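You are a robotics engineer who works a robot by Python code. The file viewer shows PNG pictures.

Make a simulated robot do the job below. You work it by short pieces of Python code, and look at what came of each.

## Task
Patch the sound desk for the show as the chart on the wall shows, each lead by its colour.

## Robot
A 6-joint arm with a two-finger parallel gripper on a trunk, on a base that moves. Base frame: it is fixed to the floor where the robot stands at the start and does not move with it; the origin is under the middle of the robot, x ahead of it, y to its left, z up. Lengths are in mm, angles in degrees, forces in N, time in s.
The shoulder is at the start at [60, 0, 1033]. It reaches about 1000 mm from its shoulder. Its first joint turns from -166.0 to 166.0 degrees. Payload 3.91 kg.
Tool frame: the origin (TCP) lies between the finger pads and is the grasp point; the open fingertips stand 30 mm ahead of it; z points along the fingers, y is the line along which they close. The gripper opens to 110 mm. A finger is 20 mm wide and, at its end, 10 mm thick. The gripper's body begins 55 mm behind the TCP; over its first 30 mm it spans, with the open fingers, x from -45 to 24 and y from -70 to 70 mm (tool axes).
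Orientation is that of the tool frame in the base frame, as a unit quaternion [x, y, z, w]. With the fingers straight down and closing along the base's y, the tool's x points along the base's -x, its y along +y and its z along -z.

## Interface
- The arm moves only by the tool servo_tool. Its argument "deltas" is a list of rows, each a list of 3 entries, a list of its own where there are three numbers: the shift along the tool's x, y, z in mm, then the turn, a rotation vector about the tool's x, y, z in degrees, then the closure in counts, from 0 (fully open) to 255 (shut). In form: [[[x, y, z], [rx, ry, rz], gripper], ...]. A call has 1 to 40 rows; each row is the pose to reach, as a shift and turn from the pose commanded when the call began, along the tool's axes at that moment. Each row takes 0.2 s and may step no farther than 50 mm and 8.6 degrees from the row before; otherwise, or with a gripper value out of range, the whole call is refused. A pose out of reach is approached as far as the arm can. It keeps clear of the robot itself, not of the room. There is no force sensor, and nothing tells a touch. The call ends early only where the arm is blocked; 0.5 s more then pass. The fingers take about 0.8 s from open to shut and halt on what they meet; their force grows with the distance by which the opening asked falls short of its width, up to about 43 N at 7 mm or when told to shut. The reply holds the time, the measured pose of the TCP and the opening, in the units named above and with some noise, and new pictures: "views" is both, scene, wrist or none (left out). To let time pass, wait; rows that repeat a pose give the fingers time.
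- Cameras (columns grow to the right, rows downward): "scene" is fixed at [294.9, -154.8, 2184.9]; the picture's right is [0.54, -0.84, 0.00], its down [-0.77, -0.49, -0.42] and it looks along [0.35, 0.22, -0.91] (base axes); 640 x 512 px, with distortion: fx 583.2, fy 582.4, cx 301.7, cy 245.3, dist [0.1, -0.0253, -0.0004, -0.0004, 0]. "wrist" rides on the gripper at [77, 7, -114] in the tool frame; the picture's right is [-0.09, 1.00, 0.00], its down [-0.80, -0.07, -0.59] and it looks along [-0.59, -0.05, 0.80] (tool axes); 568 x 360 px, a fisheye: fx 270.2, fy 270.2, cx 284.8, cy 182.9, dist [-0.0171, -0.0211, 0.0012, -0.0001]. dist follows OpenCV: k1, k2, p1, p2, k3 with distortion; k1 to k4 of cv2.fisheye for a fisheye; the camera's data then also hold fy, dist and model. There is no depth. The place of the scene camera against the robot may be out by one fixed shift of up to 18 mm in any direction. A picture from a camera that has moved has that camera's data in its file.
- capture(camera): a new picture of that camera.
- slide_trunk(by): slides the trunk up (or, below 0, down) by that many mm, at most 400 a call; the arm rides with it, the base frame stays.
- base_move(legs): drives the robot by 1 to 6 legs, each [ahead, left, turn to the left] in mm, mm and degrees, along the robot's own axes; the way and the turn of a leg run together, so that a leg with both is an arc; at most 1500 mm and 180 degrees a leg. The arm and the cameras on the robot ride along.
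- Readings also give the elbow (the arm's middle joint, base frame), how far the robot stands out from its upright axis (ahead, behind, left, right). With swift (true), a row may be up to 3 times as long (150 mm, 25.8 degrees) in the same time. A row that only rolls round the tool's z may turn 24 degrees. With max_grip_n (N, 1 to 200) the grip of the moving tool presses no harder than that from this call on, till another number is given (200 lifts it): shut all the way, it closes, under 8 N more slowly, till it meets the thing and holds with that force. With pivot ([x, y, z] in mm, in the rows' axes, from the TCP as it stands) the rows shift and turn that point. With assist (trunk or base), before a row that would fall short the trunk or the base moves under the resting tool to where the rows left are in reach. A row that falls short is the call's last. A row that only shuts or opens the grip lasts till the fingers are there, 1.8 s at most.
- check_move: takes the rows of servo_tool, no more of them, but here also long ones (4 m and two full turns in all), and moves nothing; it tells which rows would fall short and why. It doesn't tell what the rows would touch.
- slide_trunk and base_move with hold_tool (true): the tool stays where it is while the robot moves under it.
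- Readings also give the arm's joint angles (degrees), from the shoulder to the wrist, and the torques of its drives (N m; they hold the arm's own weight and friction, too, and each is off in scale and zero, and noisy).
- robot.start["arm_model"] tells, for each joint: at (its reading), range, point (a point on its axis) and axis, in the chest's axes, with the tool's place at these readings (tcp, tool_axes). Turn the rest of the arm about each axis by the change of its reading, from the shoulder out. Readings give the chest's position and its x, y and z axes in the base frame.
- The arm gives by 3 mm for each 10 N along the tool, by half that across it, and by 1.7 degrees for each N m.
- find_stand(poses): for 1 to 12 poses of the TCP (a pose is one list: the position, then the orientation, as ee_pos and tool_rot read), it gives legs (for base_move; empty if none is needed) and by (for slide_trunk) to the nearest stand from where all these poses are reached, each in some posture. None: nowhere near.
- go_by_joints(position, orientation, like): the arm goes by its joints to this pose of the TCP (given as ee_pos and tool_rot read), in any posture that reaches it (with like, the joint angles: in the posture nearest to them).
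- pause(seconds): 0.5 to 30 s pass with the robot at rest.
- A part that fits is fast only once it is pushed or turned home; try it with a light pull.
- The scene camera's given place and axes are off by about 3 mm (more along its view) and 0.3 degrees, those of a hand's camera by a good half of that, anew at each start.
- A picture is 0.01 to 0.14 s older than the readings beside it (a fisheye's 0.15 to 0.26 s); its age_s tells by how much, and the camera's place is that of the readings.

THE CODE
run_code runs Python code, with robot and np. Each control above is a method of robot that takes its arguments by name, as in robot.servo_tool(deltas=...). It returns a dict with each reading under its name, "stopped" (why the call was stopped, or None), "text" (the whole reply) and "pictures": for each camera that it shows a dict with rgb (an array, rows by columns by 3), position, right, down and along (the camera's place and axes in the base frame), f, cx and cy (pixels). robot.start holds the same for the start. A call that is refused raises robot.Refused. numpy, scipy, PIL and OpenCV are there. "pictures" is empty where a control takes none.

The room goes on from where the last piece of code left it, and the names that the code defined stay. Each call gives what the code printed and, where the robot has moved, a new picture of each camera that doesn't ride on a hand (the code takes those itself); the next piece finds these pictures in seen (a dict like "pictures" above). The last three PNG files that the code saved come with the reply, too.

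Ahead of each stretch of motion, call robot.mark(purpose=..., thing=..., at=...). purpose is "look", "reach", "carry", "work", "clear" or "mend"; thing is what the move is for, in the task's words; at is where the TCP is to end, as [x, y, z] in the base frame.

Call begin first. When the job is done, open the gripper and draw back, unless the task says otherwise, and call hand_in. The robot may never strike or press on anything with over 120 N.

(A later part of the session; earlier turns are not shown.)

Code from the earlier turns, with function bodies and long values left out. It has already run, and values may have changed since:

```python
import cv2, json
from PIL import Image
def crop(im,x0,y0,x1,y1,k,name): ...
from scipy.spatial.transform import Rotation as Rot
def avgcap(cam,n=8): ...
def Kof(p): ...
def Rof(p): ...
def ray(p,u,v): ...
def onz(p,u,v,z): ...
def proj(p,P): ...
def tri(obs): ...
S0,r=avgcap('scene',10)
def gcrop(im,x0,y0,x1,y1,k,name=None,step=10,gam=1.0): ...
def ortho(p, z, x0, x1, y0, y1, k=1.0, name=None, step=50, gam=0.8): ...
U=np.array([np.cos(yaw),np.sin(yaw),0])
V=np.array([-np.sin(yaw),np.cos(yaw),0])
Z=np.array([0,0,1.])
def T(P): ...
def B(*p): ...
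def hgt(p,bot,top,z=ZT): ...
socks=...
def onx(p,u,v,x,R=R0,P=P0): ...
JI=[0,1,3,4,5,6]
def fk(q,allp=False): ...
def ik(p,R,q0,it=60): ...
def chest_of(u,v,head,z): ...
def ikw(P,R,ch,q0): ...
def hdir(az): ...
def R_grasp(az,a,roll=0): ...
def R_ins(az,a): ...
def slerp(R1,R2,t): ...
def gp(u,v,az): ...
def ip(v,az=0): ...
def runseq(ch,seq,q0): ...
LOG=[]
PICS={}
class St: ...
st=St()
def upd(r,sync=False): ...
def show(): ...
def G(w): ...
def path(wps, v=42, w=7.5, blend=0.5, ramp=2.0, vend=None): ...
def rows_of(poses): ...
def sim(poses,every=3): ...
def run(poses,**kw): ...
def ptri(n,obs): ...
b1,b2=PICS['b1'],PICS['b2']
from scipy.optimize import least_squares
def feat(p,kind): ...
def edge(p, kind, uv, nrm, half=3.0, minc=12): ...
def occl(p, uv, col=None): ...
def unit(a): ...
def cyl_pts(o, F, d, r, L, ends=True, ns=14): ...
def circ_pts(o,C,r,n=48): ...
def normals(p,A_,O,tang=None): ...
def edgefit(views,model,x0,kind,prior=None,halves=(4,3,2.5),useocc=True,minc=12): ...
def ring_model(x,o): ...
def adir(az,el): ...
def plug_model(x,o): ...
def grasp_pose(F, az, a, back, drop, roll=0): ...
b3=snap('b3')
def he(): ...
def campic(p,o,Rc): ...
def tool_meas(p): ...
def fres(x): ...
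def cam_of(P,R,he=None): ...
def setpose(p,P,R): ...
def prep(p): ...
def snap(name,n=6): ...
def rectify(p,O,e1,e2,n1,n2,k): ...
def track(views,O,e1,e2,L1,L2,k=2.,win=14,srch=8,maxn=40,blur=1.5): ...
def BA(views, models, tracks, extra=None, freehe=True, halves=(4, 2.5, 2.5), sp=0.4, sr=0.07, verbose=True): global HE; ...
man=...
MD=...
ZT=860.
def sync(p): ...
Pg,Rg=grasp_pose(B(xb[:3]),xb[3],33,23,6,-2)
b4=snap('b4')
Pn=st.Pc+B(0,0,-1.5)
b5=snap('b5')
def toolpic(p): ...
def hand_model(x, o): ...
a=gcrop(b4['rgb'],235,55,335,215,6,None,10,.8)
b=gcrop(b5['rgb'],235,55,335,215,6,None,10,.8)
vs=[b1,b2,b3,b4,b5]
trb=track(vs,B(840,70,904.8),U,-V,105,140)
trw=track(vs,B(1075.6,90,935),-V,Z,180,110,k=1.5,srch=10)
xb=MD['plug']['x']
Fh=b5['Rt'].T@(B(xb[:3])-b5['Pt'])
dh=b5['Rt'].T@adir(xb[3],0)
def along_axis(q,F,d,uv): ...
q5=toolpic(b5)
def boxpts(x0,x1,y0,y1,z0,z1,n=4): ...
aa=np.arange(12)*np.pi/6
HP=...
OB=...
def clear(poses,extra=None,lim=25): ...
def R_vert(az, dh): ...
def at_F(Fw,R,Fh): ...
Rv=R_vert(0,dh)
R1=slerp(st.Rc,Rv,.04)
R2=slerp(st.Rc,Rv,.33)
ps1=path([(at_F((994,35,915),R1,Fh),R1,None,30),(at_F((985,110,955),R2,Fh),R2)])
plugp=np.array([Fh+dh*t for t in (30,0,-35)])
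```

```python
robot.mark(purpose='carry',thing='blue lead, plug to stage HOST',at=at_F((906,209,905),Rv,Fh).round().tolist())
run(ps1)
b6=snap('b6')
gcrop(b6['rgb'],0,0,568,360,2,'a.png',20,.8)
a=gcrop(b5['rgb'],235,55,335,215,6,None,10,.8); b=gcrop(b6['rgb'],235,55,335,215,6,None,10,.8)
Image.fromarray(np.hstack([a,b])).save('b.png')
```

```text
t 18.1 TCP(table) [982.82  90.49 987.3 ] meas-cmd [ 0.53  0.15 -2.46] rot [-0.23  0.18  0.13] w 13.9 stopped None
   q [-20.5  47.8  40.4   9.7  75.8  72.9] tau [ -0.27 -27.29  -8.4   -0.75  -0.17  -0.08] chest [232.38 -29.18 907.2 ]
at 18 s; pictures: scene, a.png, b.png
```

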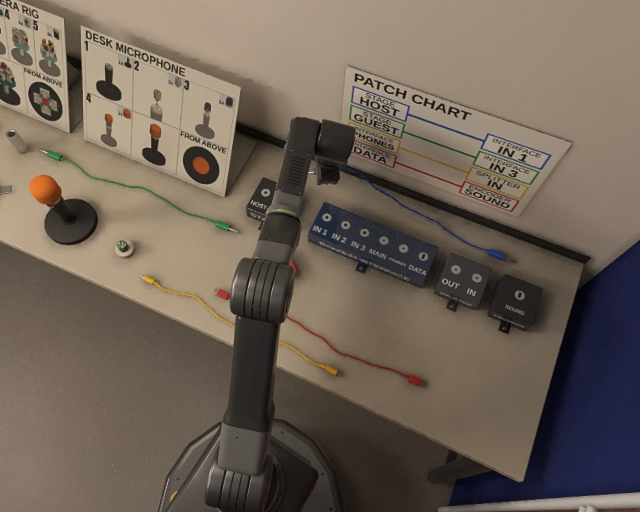

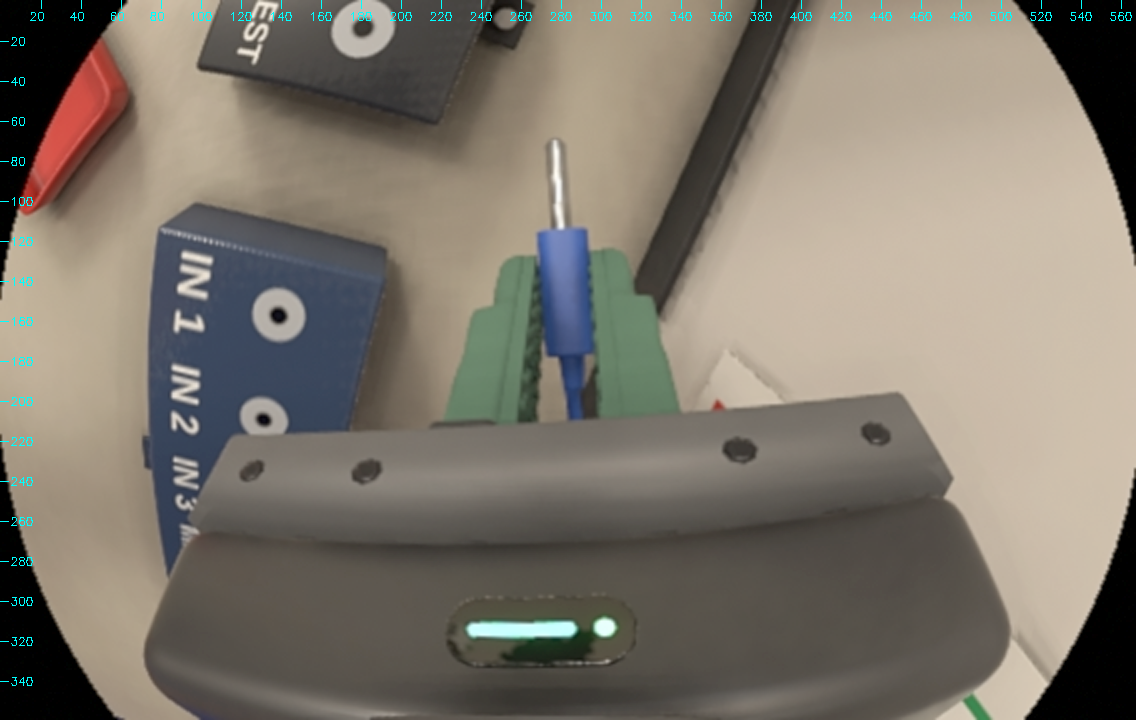

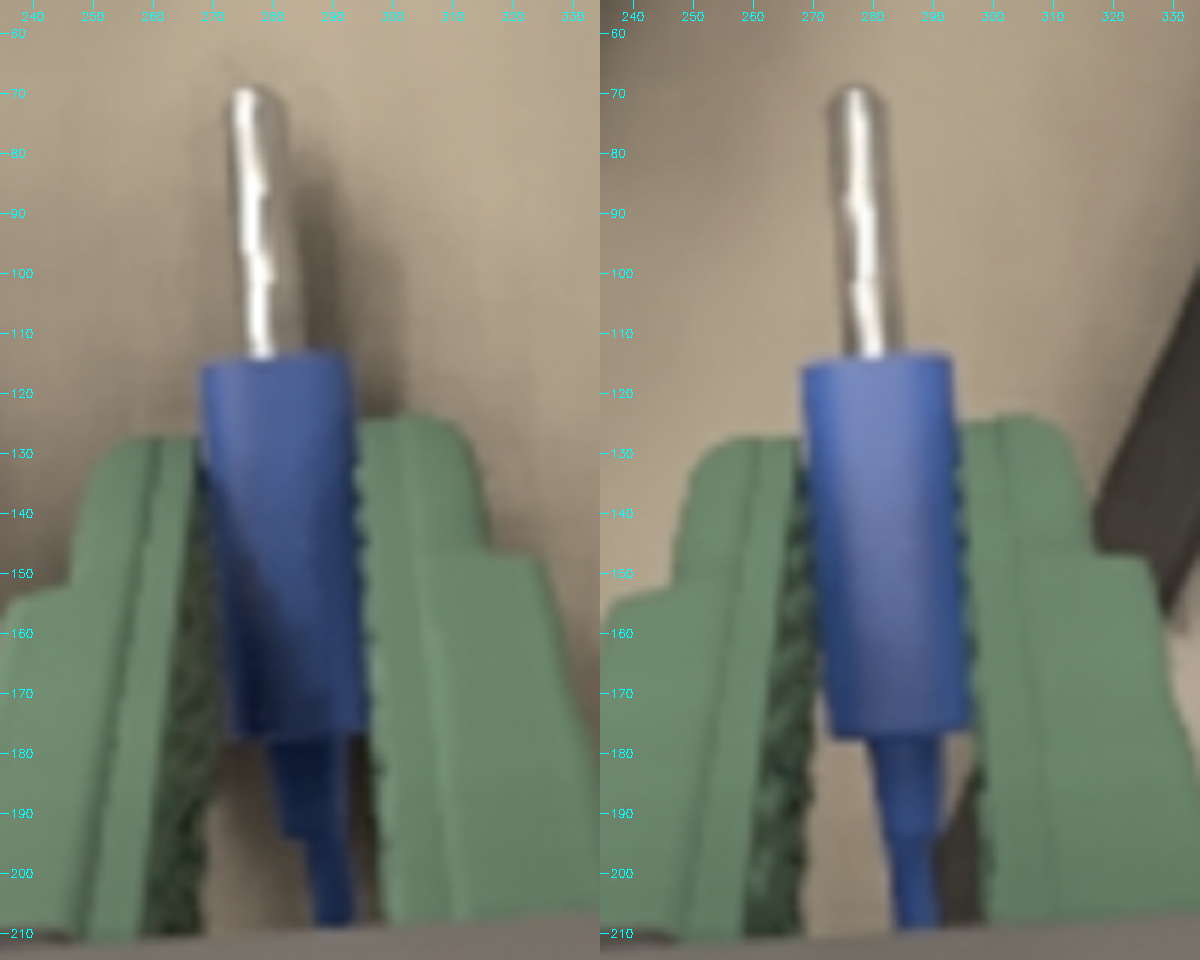

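```python
print('GUEST',T(onz(b6,180.7,13.2,904.6)),'IN1',T(onz(b6,138.8,157,904.6)))
sync(b6)
Rv=R_vert(0,dh); R3=slerp(st.Rc,Rv,.8)
ps=path([(at_F((965,195,972),R3,Fh),R3),(at_F((906,209,950),Rv,Fh),Rv,None,25)]); sim(ps); clear(ps,plugp)
```

```text
GUEST [906.69 153.23 904.6 ] IN1 [906.13  42.   904.6 ]
   0 [982.  94. 988.] [-21.  47.  42.   9.  75.  72.] e0.0
   3 [971. 125. 994.] [-27.  43.  52.  -4.  62.  67.] e0.0
   6 [ 958.  159. 1001.] [-33.  39.  63. -20.  48.  66.] e0.0
   9 [ 939.  191. 1003.] [-38.  36.  76. -45.  34.  74.] e0.0
   12 [887. 208. 984.] [-38.  33.  93. -85.  26. 103.] e0.0
   13 [881. 209. 981.] [-38.  32.  94. -89.  26. 106.] e0.0
clear {('plug', 'stage'): (15.0, 13)}
at 18 s; pictures: none, as the robot has not moved
```

```python
run(ps)
b7=snap('b7')
gcrop(b7['rgb'],0,0,568,360,2,'a.png',20,.8)
gcrop(b7['rgb'],170,20,350,200,6,'b.png',10,.8)
print(proj(b7,[B(906.8,208.3,904.6),B(906.7,153.2,904.6)]))
```

```text
t 21.4 TCP(table) [881.03 209.9  980.  ] meas-cmd [-0.22  0.93 -1.47] rot [ 0.09  0.22 -0.07] w 13.9 stopped None
   q [-38.1  32.5  94.2 -88.7  25.3 106.5] tau [ -0.14 -19.68  -7.03  -0.41   0.45  -0.08] chest [231.4  -28.95 907.5 ]
[[273.41  48.32]
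 [190.71  60.64]]
at 22 s; pictures: scene, a.png, b.png
```

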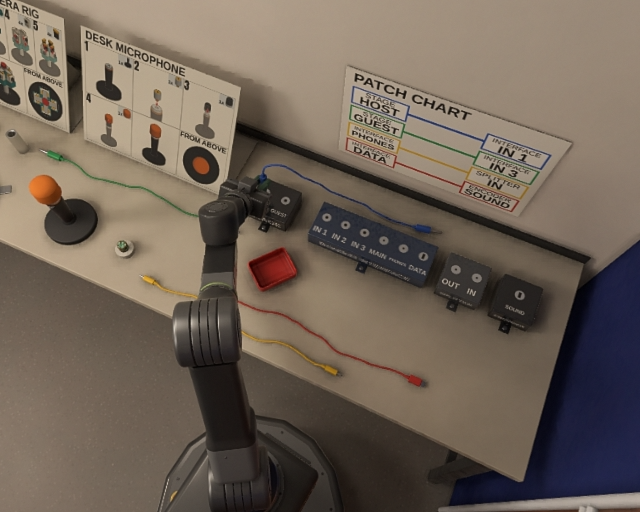

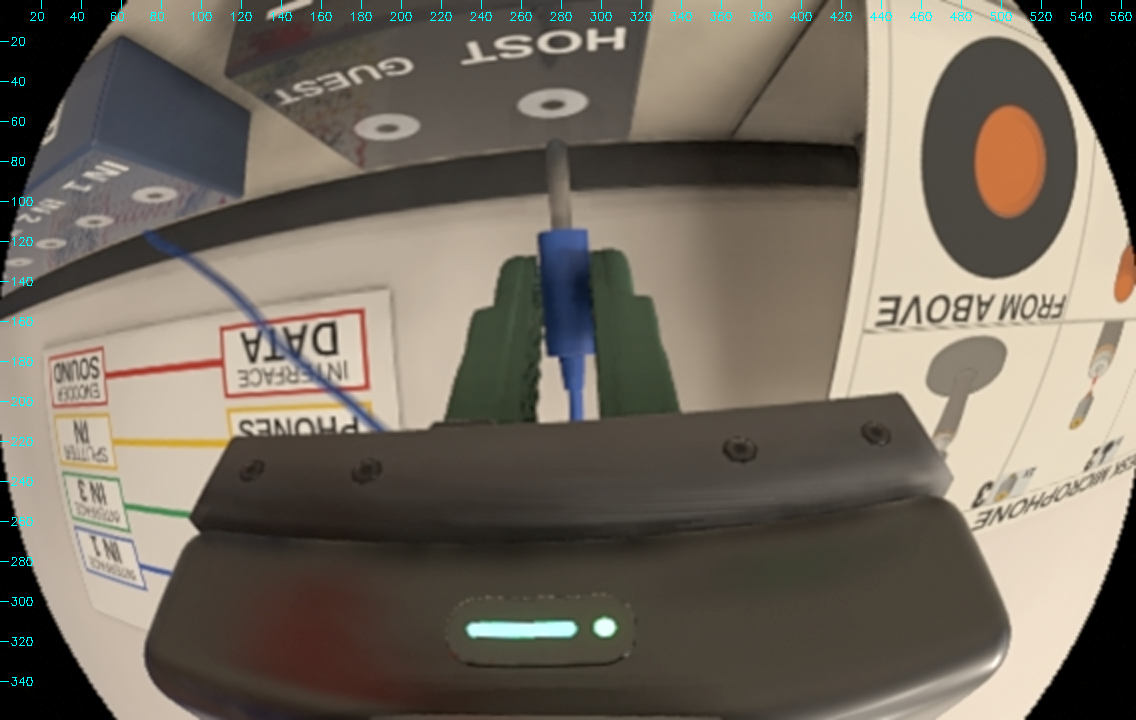

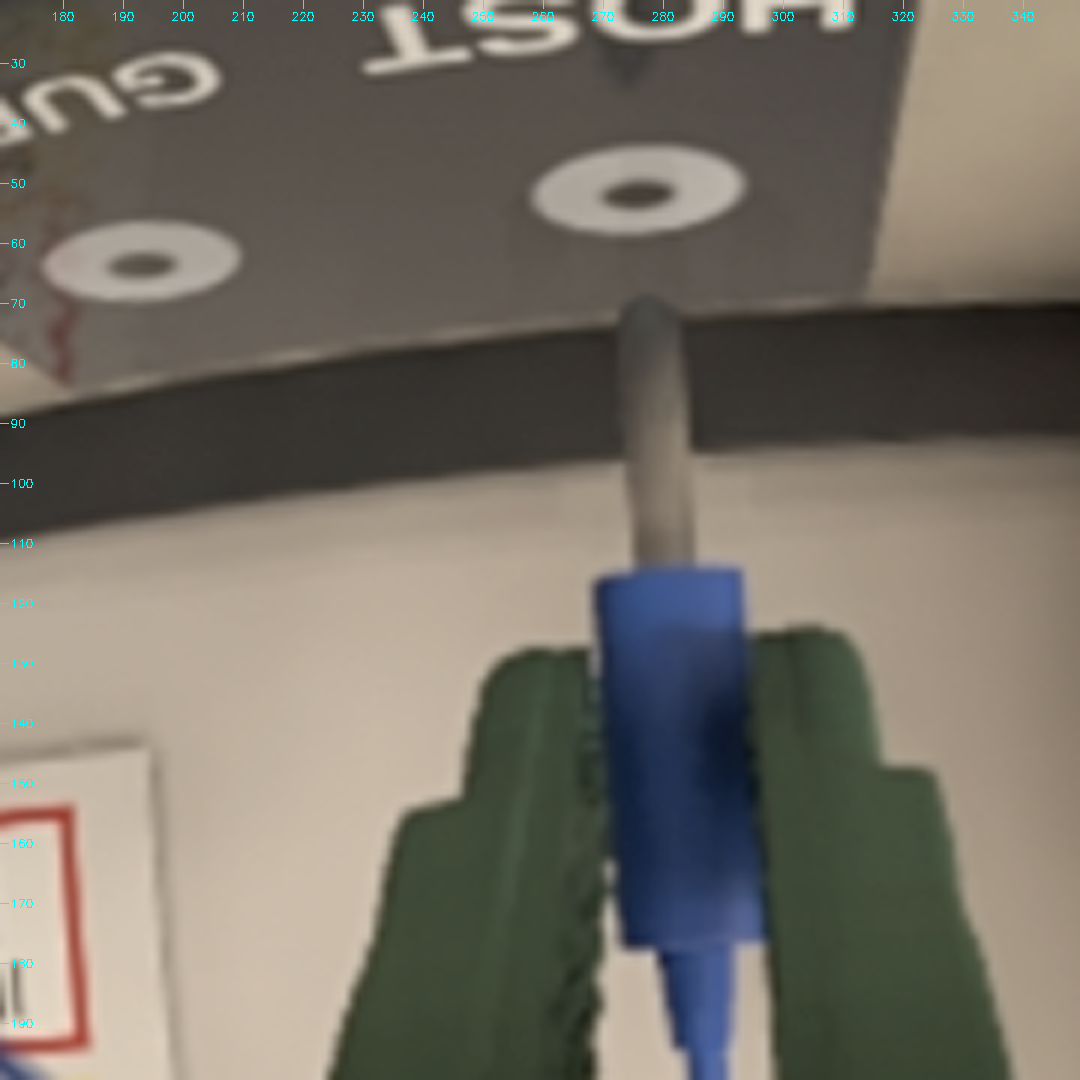

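```python
def ringinit(p,uv): return np.r_[T(onz(p,*uv,904.6)),11.1]
RG={'IN1':MD['IN1'],'IN2':MD['IN2']}
# first bring b7 near by its rings
def pnp(p,pts,uvs,sig=.4):
    def f(d):
        q=campic(p,*cam_of(p['Pm']+d[:3],Rot.from_rotvec(d[3:],degrees=True).as_matrix()@p['Rm']))
        return np.r_[(proj(q,pts)-uvs).ravel()/sig,d[:3]/.5,d[3:]/.08]
    d=least_squares(f,np.zeros(6)).x; setpose(p,p['Pm']+d[:3],Rot.from_rotvec(d[3:],degrees=True).as_matrix()@p['Rm']); print('pnp',T(d[:3]),T(d[3:]),(f(d)[:-6]*sig).round(1))
pnp(b7,[B(906.4,153,904.6),B(905.5,41.7,904.6),B(905.1,-8.3,904.6)],np.array([(193,63),(77,96.5),(46.5,109.5)]))
vs=[b1,b2,b3,b4,b6,b7]
RG['IN1']['views']=vs; RG['IN2']['views']=vs
RG['GUEST']=dict(fn=ring_model,x=np.array([906.4,153,904.6,11.1]),kind='lum',views=[b6,b7])
RG['HOST']=dict(fn=ring_model,x=ringinit(b7,(275.8,51.3)),kind='lum',views=[b7])
print(RG['HOST']['x'])
trb=track(vs,B(840,70,904.6),U,-V,105,140); trw=track([b1,b2,b3,b7],B(1075.6,90,935),-V,Z,180,110,k=1.5,srch=10)
trs=track([b6,b7],B(840,240,904.6),U,-V,105,120)
print(len(trb),len(trw),len(trs))
def ex(m):
    r=[(m[n][2]-m['IN1'][2])/.05 for n in m if n in socks and n!='IN1']+[(m[n][3]-m['IN1'][3])/.06 for n in m if n in socks and n!='IN1']
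    return r+[(np.linalg.norm(m['IN1'][:3]-m['IN2'][:3])-50)/.05]
X=BA(vs,RG,trb+trw+trs+man,extra=ex,halves=(2.5,2))
def tipw(p,L=30): return T(p['Pt']+p['Rt']@(Fh+dh*L)),T(p['Rt']@dh)
print('tip',tipw(b7))
```

```text
pnp [-1.12 -1.1  -1.23] [ 0.    0.05 -0.06] [-0.6 -0.5 -0.1 -0.3 -0.1  0.1]
[907.94 208.43 904.6   11.1 ]
18 37 2
HE [-4.36  1.49  3.03 -0.12 -0.1   0.17] sd [0.23 0.19 0.31 0.05 0.06 0.06]
 view 0 [ 0.32 -0.28 -0.2 ] [ 0.02 -0.   -0.13]
 view 1 [ 0.79 -0.43 -0.79] [-0.01 -0.02 -0.06]
 view 2 [-0.08  0.66 -0.74] [-0.01 -0.03 -0.  ]
 view 3 [-0.78  0.36  0.45] [ 0.06  0.04 -0.  ]
 view 4 [0.31 0.17 1.63] [-0.05  0.07 -0.  ]
 view 5 [-0.55 -0.47 -0.35] [-0.05 -0.04  0.05]
IN1 [905.43  41.71 906.04  11.1 ] sd [0.2  0.2  0.3  0.02] [(0, 48, 0.11), (1, 48, 0.05), (2, 48, 0.08), (3, 48, 0.05), (4, 48, 0.09), (5, 48, 0.06)]
IN2 [904.99  -8.28 906.04  11.13] sd [0.2  0.2  0.31 0.02] [(0, 48, 0.05), (1, 38, 0.07), (2, 48, 0.06), (3, 41, 0.07), (4, 27, 0.06), (5, 48, 0.11)]
GUEST [906.47 153.89 906.02  11.11] sd [0.25 0.22 0.3  0.03] [(4, 37, 0.05), (5, 48, 0.05)]
HOST [906.91 209.25 906.03  11.06] sd [0.37 0.26 0.31 0.04] [(5, 48, 0.08)]
tracks [(57, 0.14), (49, 0.11), (35, 0.12), (13, 0.14), (14, 0.3), (34, 0.18)]
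tip (array([905.03, 209.52, 919.48]), array([-0.,  0., -1.]))
at 22 s; pictures: none, as the robot has not moved
```

```python
o_,R_=cam_of(np.zeros(3),np.eye(3),np.array([-4.54,0.89,4.23,-0.25,-0.23,0.01]))
Fc=R_.T@(Fh-o_); dc=R_.T@dh; print('plug in camera',Fc,dc,np.linalg.norm(Fc))
def inhand():
    o_,R_=cam_of(np.zeros(3),np.eye(3)); return o_+R_@Fc,R_@dc
Fh,dh=inhand(); print(Fh,dh)
print('tip',tipw(b7),'socket',RG['HOST']['x'])
q7=toolpic(b7)
print('tip px',proj(q7,[Fh+dh*30,Fh,Fh-dh*35.8]))
for n in ('b4','b5','b6','b7'):
    q=toolpic(PICS[n]); q['occ']=np.zeros((360,568),np.uint8)
    x0=np.r_[Fh,33.2,0,7.54,35.8]
    print(n,edgefit([q],hand_model,x0,'blue',prior=lambda x:[(x[5]-7.54)*30,(x[6]-35.8)*30,(x[3]-33.2)*.3],halves=(3,2))[:2])
```

```text
plug in camera [ -2.27 -39.5  155.53] [-0.07 -1.   -0.06] 160.48273980017575
[13.31  0.31 36.87] [0.84 0.01 0.55]
tip (array([903.77, 209.66, 919.62]), array([-0.01,  0.  , -1.  ])) socket [906.91 209.25 906.03  11.06]
tip px [[277.58  68.81]
 [280.95 115.77]
 [285.26 176.29]]
b4 (array([12.76,  0.37, 35.22, 33.18,  0.95,  7.54, 35.8 ]), [(38, 0.15)])
b5 (array([13.52, -0.27, 36.52, 33.23, -1.42,  7.54, 35.8 ]), [(28, 0.11)])
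b6 (array([12.54, -0.  , 38.12, 32.05,  1.13,  7.49, 35.8 ]), [(39, 0.27)])
b7 (array([11.07,  0.1 , 40.57, 32.17,  0.18,  7.47, 35.8 ]), [(38, 0.31)])
at 22 s; pictures: none, as the robot has not moved
```

```python
ZB=906.0
sync(b7); Rv=R_vert(0,dh); H=RG['HOST']['x'][:3]
run(path([(at_F(H+[0,0,32],Rv,Fh),Rv,None,10)]))
b8=snap('b8')
def locate(p,rings,verbose=True,sig=.25):
    # pose of one view from known rings (table coordinates) and its noisy readings
    d=np.r_[p['Pt']-p['Pm'],Rot.from_matrix(p['Rt']@p['Rm'].T).as_rotvec(degrees=True)]
    for h in (4,2.5,2):
        E=[]
        for x in rings:
            m=ring_model(x,None); uv,nr=normals(p,*m); e=edge(p,'lum',uv,nr,h); ok=~np.isnan(e)&~occl(p,uv)
            if ok.sum()>12: E.append((m[0][ok],(uv+np.nan_to_num(e)[:,None]*nr)[ok],nr[ok]))
        def f(d):
            q=campic(p,*cam_of(p['Pm']+d[:3],Rot.from_rotvec(d[3:],degrees=True).as_matrix()@p['Rm']))
            return np.concatenate([((proj(q,A_)-t)*nr).sum(1)/sig for A_,t,nr in E]+[d[:3]/.6,d[3:]/.08])
        d=least_squares(f,d,loss='soft_l1',f_scale=1.5).x; setpose(p,p['Pm']+d[:3],Rot.from_rotvec(d[3:],degrees=True).as_matrix()@p['Rm'])
    if verbose:
        r=f(d)*sig; k=np.cumsum([0]+[len(e[0]) for e in E]); print('locate',T(d[:3]),T(d[3:]),[(k[i+1]-k[i],round(float(np.median(np.abs(r[k[i]:k[i+1]]))),2)) for i in range(len(E))])
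locate(b8,[m['x'] for m in RG.values()])
print('tip',tipw(b8),'socket',H)
gcrop(b8['rgb'],230,30,330,200,6,'b.png',10,.8)
```

```text
t 22.7 TCP(table) [883.53 210.48 969.5 ] meas-cmd [0.25 1.33 0.19] rot [-0.04 -0.2  -0.02] w 13.9 stopped None
   q [-37.4  33.7  94.7 -93.6  25.  111. ] tau [ -0.55 -19.82  -6.92  -0.42   0.64  -0.03] chest [231.5  -28.96 907.5 ]
locate [-0.71 -1.42  1.42] [-0.06 -0.01 -0.02] [(np.int64(48), 0.12), (np.int64(48), 0.11), (np.int64(48), 0.08), (np.int64(48), 0.12)]
tip (array([906.54, 208.85, 910.14]), array([ 0., -0., -1.])) socket [906.91 209.25 906.03]
at 23 s; pictures: scene, b.png
```

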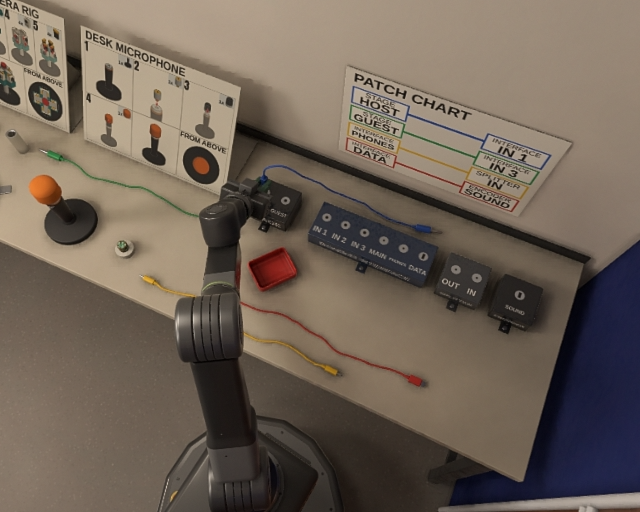

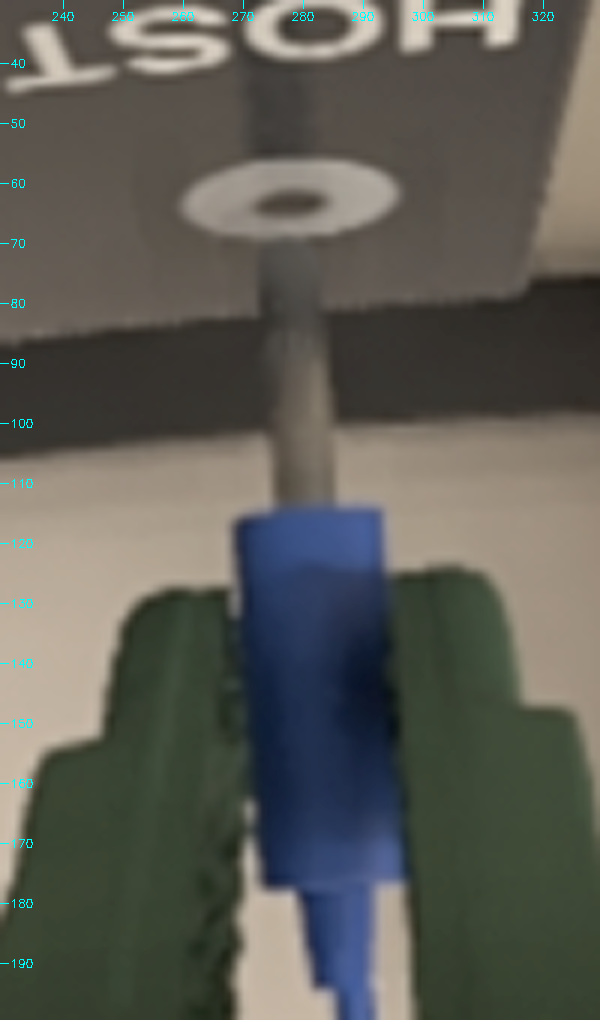

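```python
def stretch(im,x0,y0,x1,y1,k,lo=2,hi=80):
    c=im[y0:y1,x0:x1].astype(np.float32); a,b=np.percentile(c,[lo,hi]); full=np.clip((im.astype(np.float32)-a)/(b-a)*255,0,255).astype(np.uint8); return gcrop(full,x0,y0,x1,y1,k,None,10)
def overlay(c,x0,y0,k,uv,col=(255,0,0)):
    for u,v in uv: cv2.circle(c,(int(round((u-x0+.5)*k)),int(round((v-y0+.5)*k))),1,col,-1)
def sph(p,C,r):
    w=unit(C-p['position']); e1=unit(np.cross(w,Z)); e2=np.cross(w,e1); a=np.arange(24)*np.pi/12
    return proj(p,C+r*(np.cos(a)[:,None]*e1+np.sin(a)[:,None]*e2))
out=[]
for p in (b7,b8):
    c=stretch(p['rgb'],255,15,300,90,14,1,70); C=p['Pt']+p['Rt']@(Fh+dh*26.8); Cm=C.copy(); Cm[2]=2*ZB-C[2]
    overlay(c,255,15,14,sph(p,C,3.175)); overlay(c,255,15,14,sph(p,Cm,3.175),(0,255,0)); out.append(c)
Image.fromarray(np.hstack(out)).save('a.png')
```

```text
at 23 s; pictures: a.png
```

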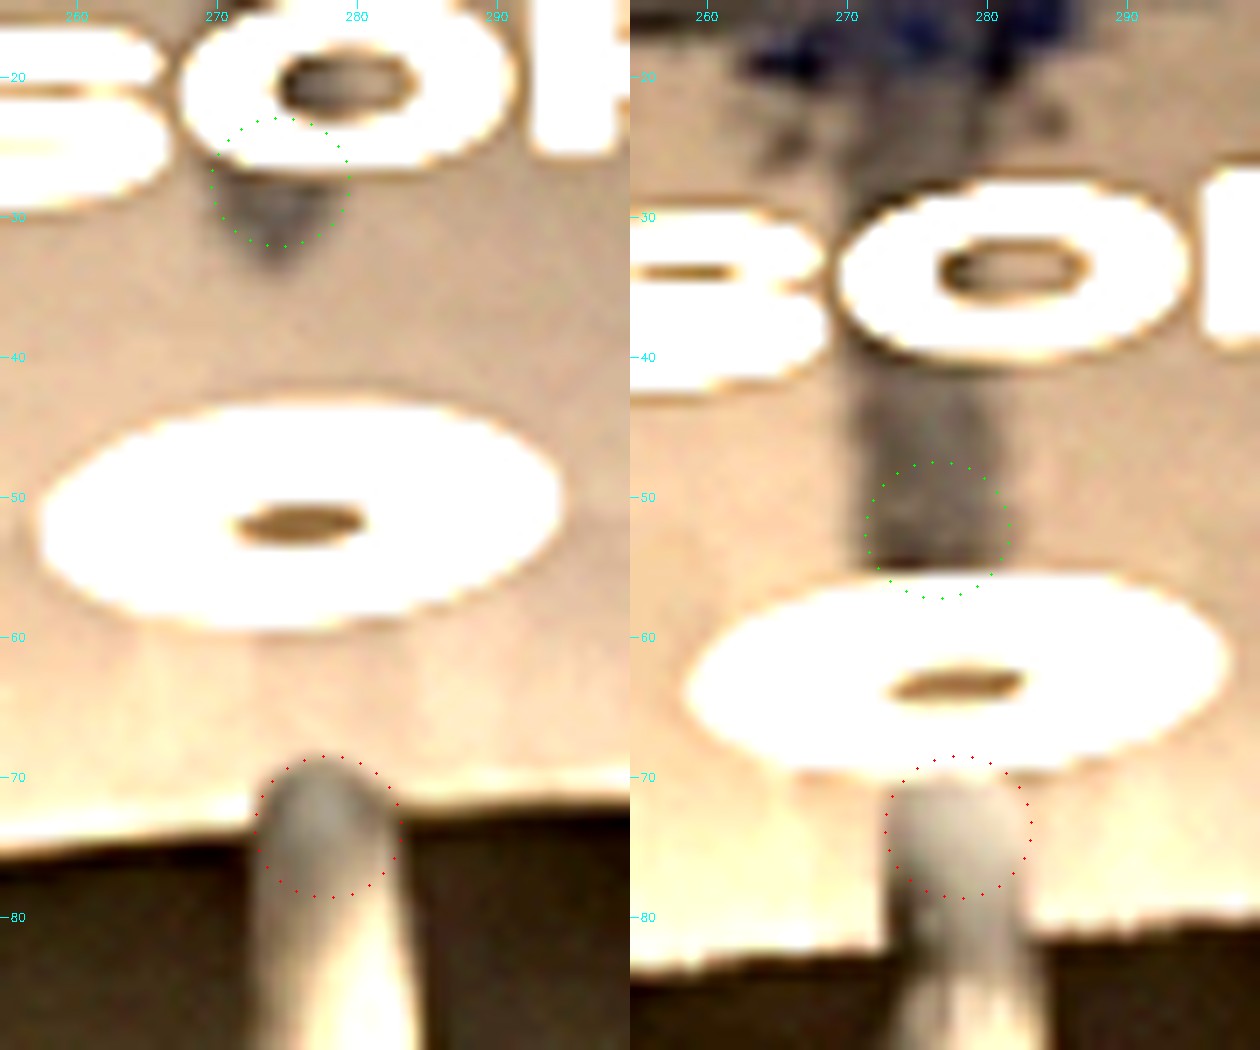

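```python
sync(b8)
robot.mark(purpose='work',thing='blue plug, push into stage HOST',at=at_F(H,Rv,Fh).round().tolist())
run(path([(at_F(H+[0,0,24],Rv,Fh),Rv,None,4)],ramp=1))
b9=snap('b9'); locate(b9,[RG[n]['x'] for n in ('IN1','IN2','GUEST')])
print('tip',tipw(b9),'socket',H)
gcrop(b9['rgb'],230,30,330,200,6,'b.png',10,.8)
```

```text
t 23.8 TCP(table) [883.51 208.77 959.4 ] meas-cmd [ 0.23 -0.38 -1.91] rot [0.12 0.05 0.19] w 13.9 stopped None
   q [-37.   34.5  95.3 -96.5  24.6 114.1] tau [  0.51 -19.53  -6.95  -0.21   0.92  -0.1 ] chest [231.12 -28.81 907.4 ]
locate [-1.43 -0.32 -0.42] [-0.01  0.04  0.03] [(np.int64(47), 0.11), (np.int64(48), 0.16), (np.int64(48), 0.1)]
tip (array([905.56, 209.86, 898.97]), array([-0.,  0., -1.])) socket [906.91 209.25 906.03]
at 24 s; pictures: scene, b.png
```

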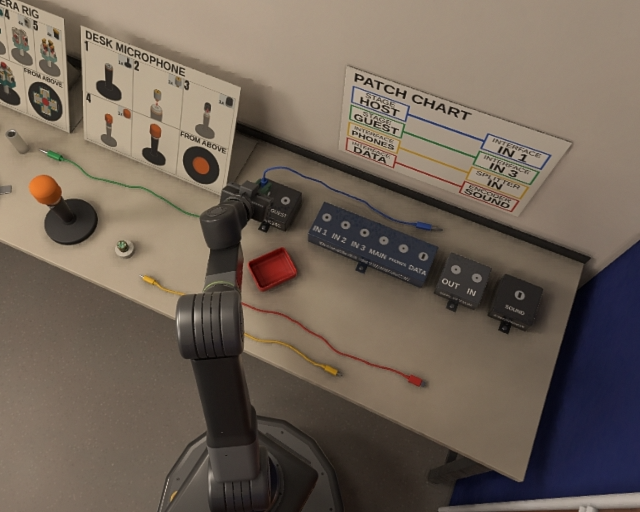

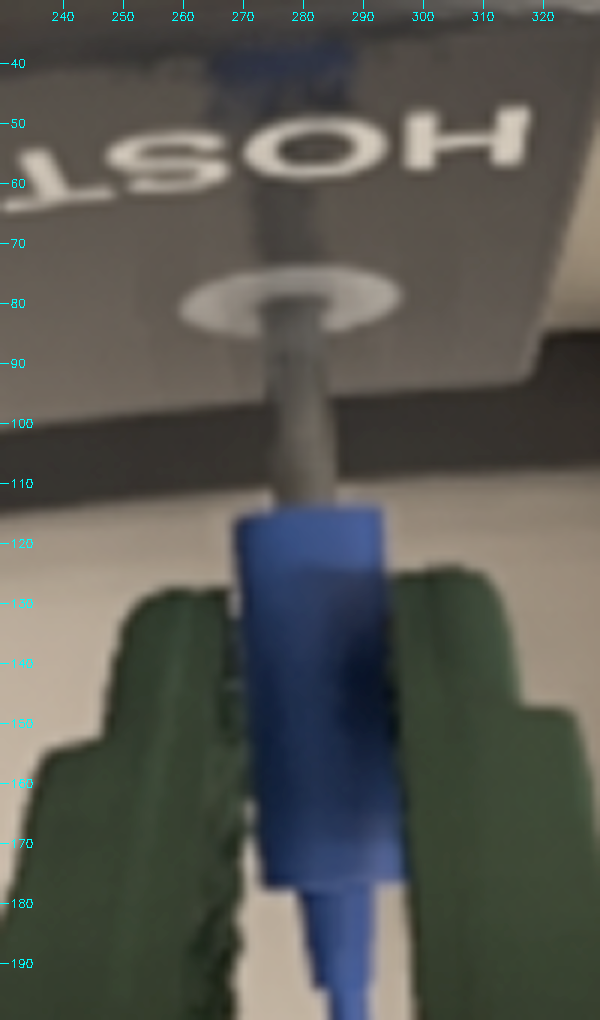

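```python
run(path([(at_F(H+[0,0,6],Rv,Fh),Rv,None,7),(at_F(H+[0,0,-2],Rv,Fh),Rv,None,3)],ramp=1))
b10=snap('b10'); locate(b10,[RG[n]['x'] for n in ('IN1','IN2','GUEST')])
print('front',tipw(b10,0),'socket',H)
gcrop(b10['rgb'],230,60,330,200,6,'b.png',10,.6)
gcrop(b10['rgb'],0,0,568,360,2,'a.png',20,.8)
```

```text
t 25.8 TCP(table) [883.02 208.12 937.6 ] meas-cmd [-0.26 -1.02  2.29] rot [ 0.1  -0.46 -0.06] w 13.9 stopped None
   q [ -36.    36.4   96.4 -104.9   24.8  122.5] tau [  1.13 -14.15  -3.28   0.18   0.02  -0.01] chest [229.14 -29.26 907.9 ]
locate [-0.77  0.6   0.75] [-0.08  0.05 -0.01] [(np.int64(45), 0.16), (np.int64(47), 0.17), (np.int64(48), 0.19)]
front (array([906.1 , 209.58, 907.69]), array([ 0.01,  0.  , -1.  ])) socket [906.91 209.25 906.03]
at 26 s; pictures: scene, b.png, a.png
```

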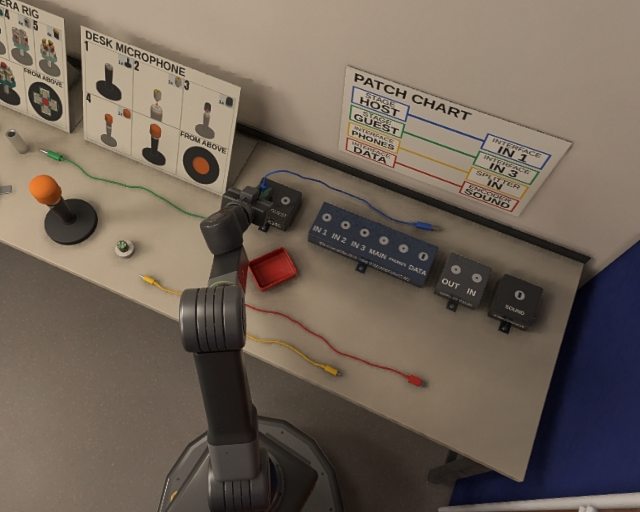

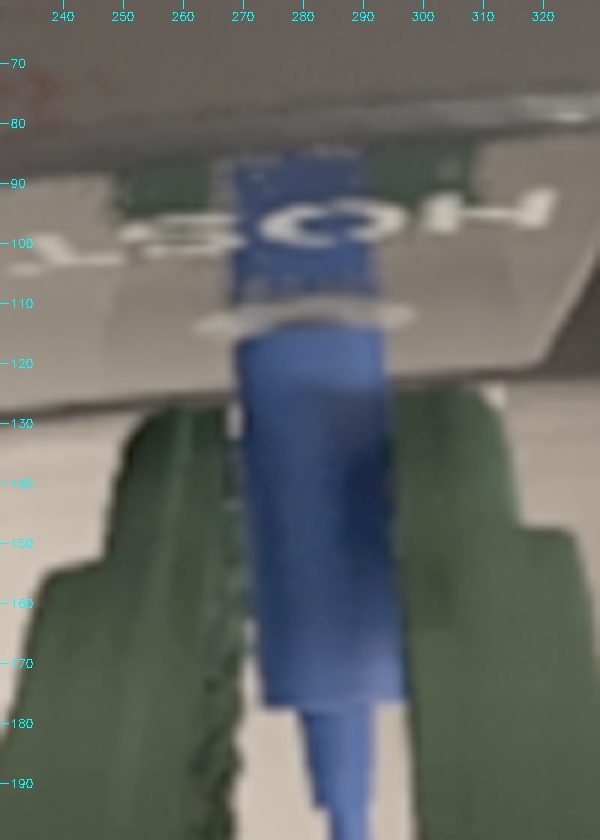

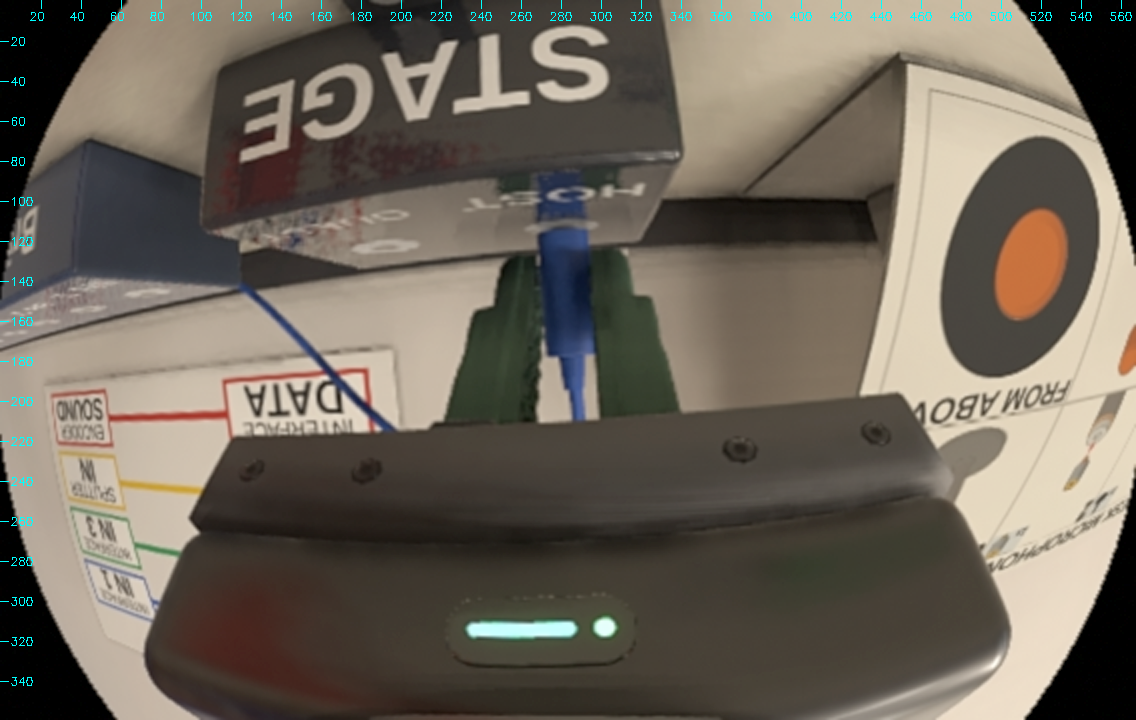

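```python
def force(tau0,q=None):
    # rough force on the tool (table axes) from the change of the drives' torques
    _,_,pts,axs=fk(st.q,True); p,_=fk(st.q); J=np.array([np.cross(a,p-o)/1000 for a,o in zip(axs,pts)])
    f=-np.linalg.lstsq(J,(st.tau-tau0)[JI],rcond=None)[0]; return T(st.ch[1]@f)
tau0=LOG[-2]['tau']; print(force(tau0))
run(path([(at_F(H+[0,0,-6],Rv,Fh),Rv,None,2.5)],ramp=.5))
print(force(tau0))
b11=snap('b11'); locate(b11,[RG[n]['x'] for n in ('IN1','IN2','GUEST')])
print('front',tipw(b11,0),'socket',H)
Image.fromarray(np.hstack([gcrop(p['rgb'],245,80,320,200,8,None,10,.6) for p in (b10,b11)])).save('b.png')
```

```text
[-0.25  0.79  8.49]
t 26.5 TCP(table) [882.86 208.45 936.  ] meas-cmd [-0.42 -0.7   4.69] rot [ 0.17 -0.83 -0.01] w 13.9 stopped None
   q [ -35.8   36.6   96.6 -106.6   24.8  124.1] tau [  1.2  -10.92  -0.49   0.62  -0.3   -0.11] chest [229.03 -29.35 908.  ]
[ 1.42  1.71 13.58]
locate [-0.29  0.41  0.16] [-0.27  0.03  0.01] [(np.int64(44), 0.19), (np.int64(48), 0.19), (np.int64(48), 0.15)]
front (array([906.1 , 209.55, 905.81]), array([ 0.01, -0.  , -1.  ])) socket [906.91 209.25 906.03]
at 27 s; pictures: scene, b.png
```

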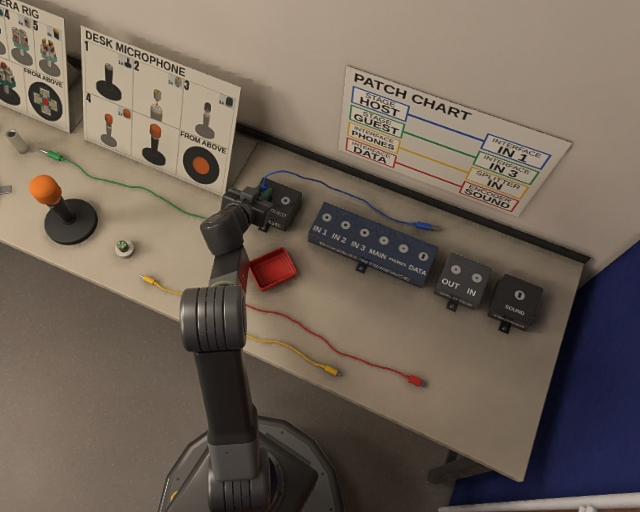

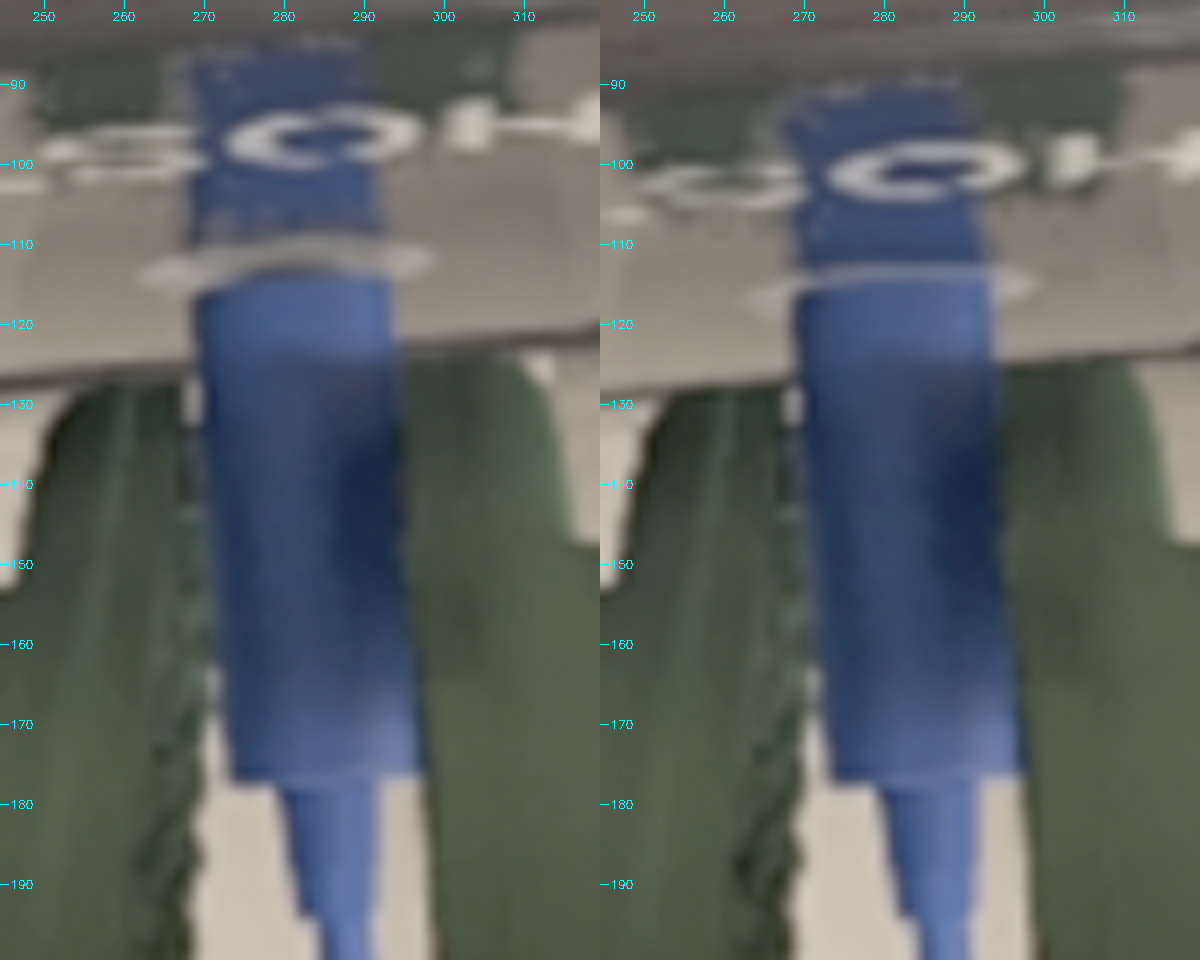

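```python
run(path([(at_F(H+[0,0,2],Rv,Fh),Rv,None,4)],ramp=.5))
print(force(tau0))
b12=snap('b12'); locate(b12,[RG[n]['x'] for n in ('IN1','IN2','GUEST')])
print('front',tipw(b12,0),'socket',H)
Image.fromarray(np.hstack([gcrop(p['rgb'],245,80,320,200,8,None,10,.6) for p in (b11,b12)])).save('b.png')
S2,_=avgcap('scene',8)
gcrop(S2['rgb'],240,145,460,265,7,'a.png',10,.7)
```

```text
t 27.4 TCP(table) [882.99 207.93 936.1 ] meas-cmd [-0.29 -1.22 -3.21] rot [ 0.07 -0.05  0.03] w 13.9 stopped None
   q [ -36.1   36.3   96.4 -103.9   24.6  121.5] tau [  1.33 -21.49  -7.7   -0.39   1.12  -0.04] chest [230.19 -28.19 907.1 ]
[ 0.72  1.51 -2.94]
locate [-0.56  0.04 -0.12] [-0.11 -0.13  0.01] [(np.int64(43), 0.18), (np.int64(47), 0.17), (np.int64(48), 0.15)]
front (array([905.71, 209.71, 905.86]), array([ 0., -0., -1.])) socket [906.91 209.25 906.03]
at 27 s; pictures: scene, b.png, a.png
```

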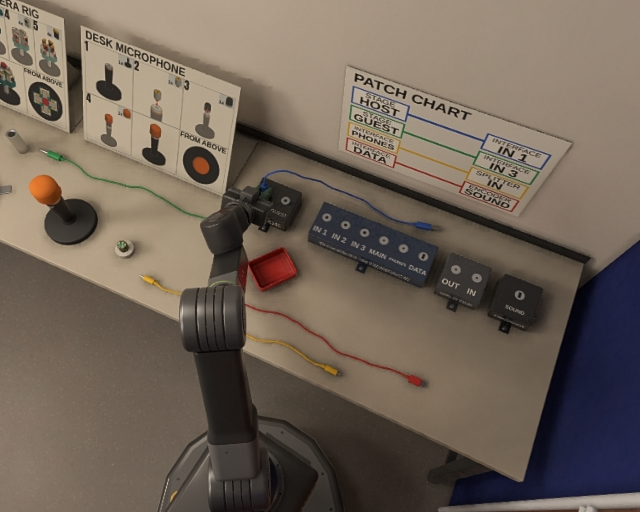

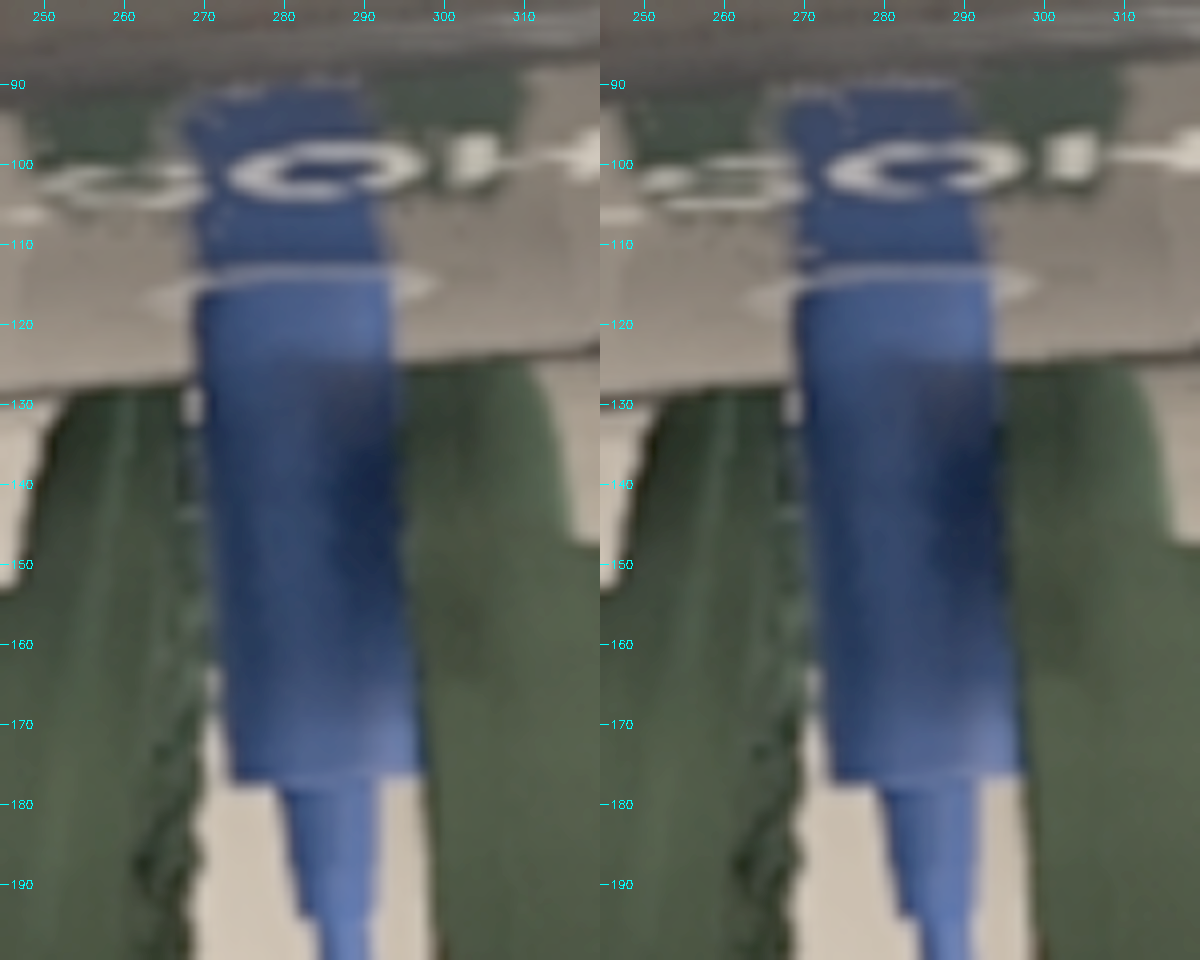

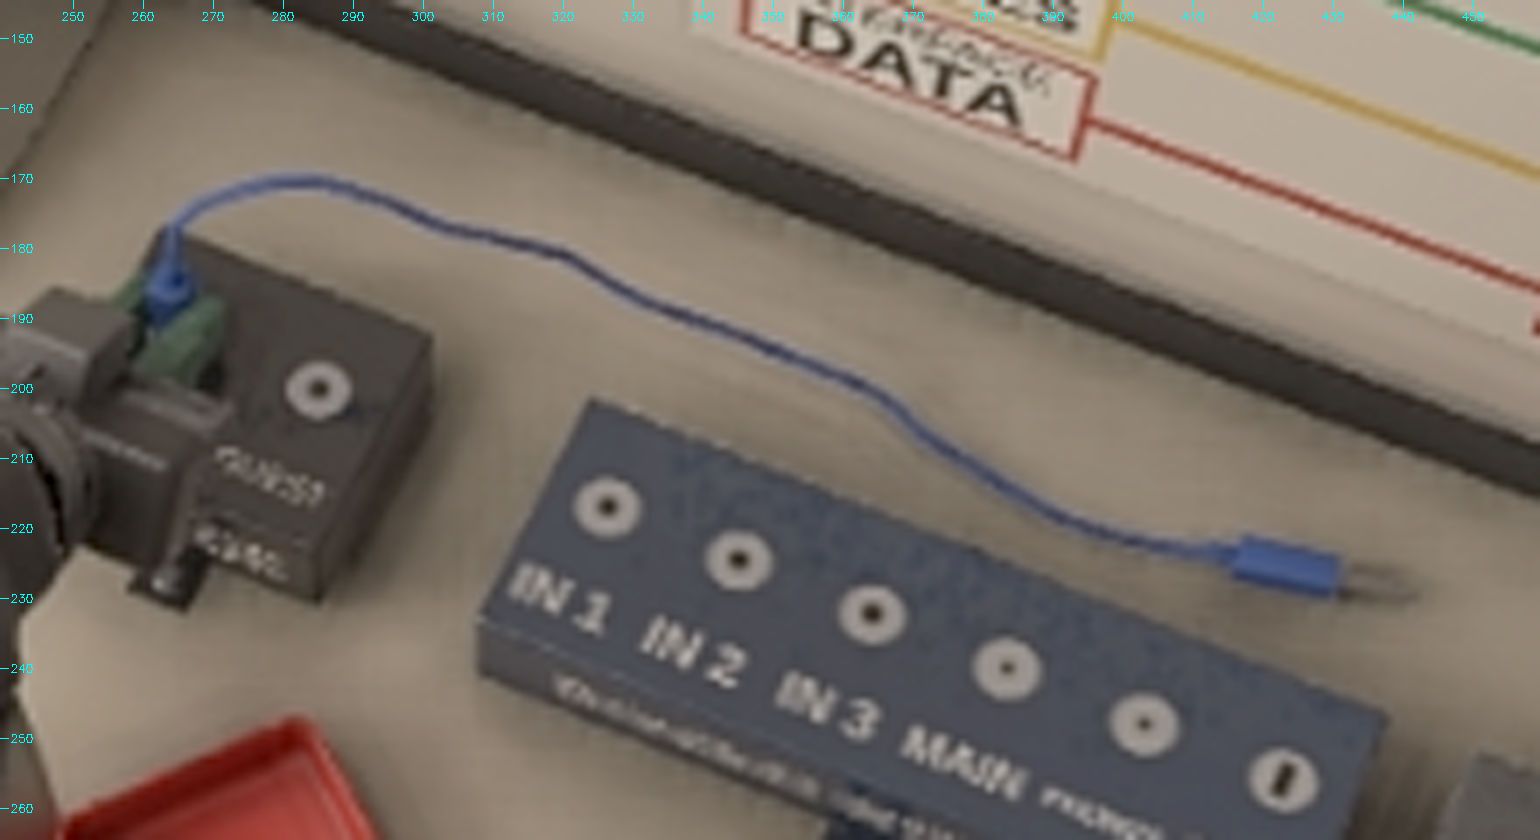

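```python
def scene_ring(p,uv):
    q=dict(p); q['occ']=None
    x,info,_=edgefit([q],ring_model,np.r_[T(onz(p,*uv,ZB)),11.1],'lum',prior=lambda x:[(x[2]-ZB)*10],halves=(2,1.6),useocc=False); return proj(p,B(x[:3]))[0]
SU={n:scene_ring(S0,uv) for n,uv in socks.items()}
kp=[(B(RG[n]['x'][:3]),SU[n],.15) for n in RG]
Xc=[tri([(PICS['b1'],473,121.5),(PICS['b2'],463.7,164.5)])[0],tri([(PICS['b1'],447.5,27),(PICS['b2'],431.8,20.5),(PICS['b3'],416.5,24)])[0]]
print(T(Xc[0]),T(Xc[1]))
kp+=[(Xc[0],np.array([393.3,167.5]),.5),(Xc[1],np.array([345.3,149.5]),.5)]
SC0=(np.array(S0['position']),Rof(S0))
def scam(d): return campic(S0,SC0[0]+d[:3],Rot.from_rotvec(d[3:],degrees=True).as_matrix()@SC0[1])
def f(d):
    q=scam(d); sp=np.linalg.norm(onz(q,*SU['IN1'],ZB)-onz(q,*SU['DATA'],ZB))
    return np.concatenate([(proj(q,X)[0]-uv)/sg for X,uv,sg in kp]+[d[:3]/10,d[3:]/.3,[(sp-250)/.4]])
SD=least_squares(f,np.zeros(6)).x; print(SD,f(SD).round(1))
def scene(n=8):
    p,_=avgcap('scene',n); q=scam(SD); q['rgb']=p['rgb']; return q
Sc=scam(SD); Sc['rgb']=S0['rgb']
SK={n:T(onz(Sc,*uv,ZB)) for n,uv in SU.items()}
for n in SK: print(n,SK[n])
S2=scene()
Fr=T(onz(S2,430.5,227.2,867.5)); Rr=T(onz(S2,416,224,867.5)); print(Fr,Rr,np.degrees(np.arctan2(*(Fr-Rr)[[1,0]])))
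def sfit(S,kind,x0,r=7.5,L=35.8):
    return edgefit([S],plug_model,x0,kind,prior=lambda x:[(x[2]-ZT-r-.3)*5,x[4]*5,(x[5]-r)*2,(x[6]-L)*1],halves=(2.2,1.8),useocc=False)[:2]
xr,info=sfit(S2,'blue',np.r_[Fr,-78,0,7.5,35.8]); print(xr,info)
```

```text
[1075.73  -61.77  951.67] [1077.37   66.99  950.42]
[ 4.01  7.2  -8.55  0.31  0.05 -0.46] [-0.1  0.2 -0.5  0.2  0.6 -0.   0.1 -0.5  0.1  0.4 -0.4 -0.   0.4  0.7 -0.9  1.   0.2 -1.5 -0.1]
HOST [906.82 209.21 906.  ]
GUEST [906.48 154.14 906.  ]
IN1 [905.67  41.74 906.  ]
IN2 [905.25  -8.38 906.  ]
IN3 [904.87 -58.42 906.  ]
MAIN [ 904.57 -108.24  906.  ]
PHONES [ 904.07 -158.38  906.  ]
DATA [ 903.85 -208.22  906.  ]
OUT [ 903.31 -287.91  906.  ]
IN [ 902.88 -338.09  906.  ]
SOUND [ 902.14 -437.83  906.  ]
[1005.05 -199.57  867.5 ] [ 998.77 -163.81  867.5 ] -80.03968649903582
[1004.89 -199.36  867.8   -79.59    0.      7.66   35.6 ] [(40, 0.07)]
at 27 s; pictures: none, as the robot has not moved
```

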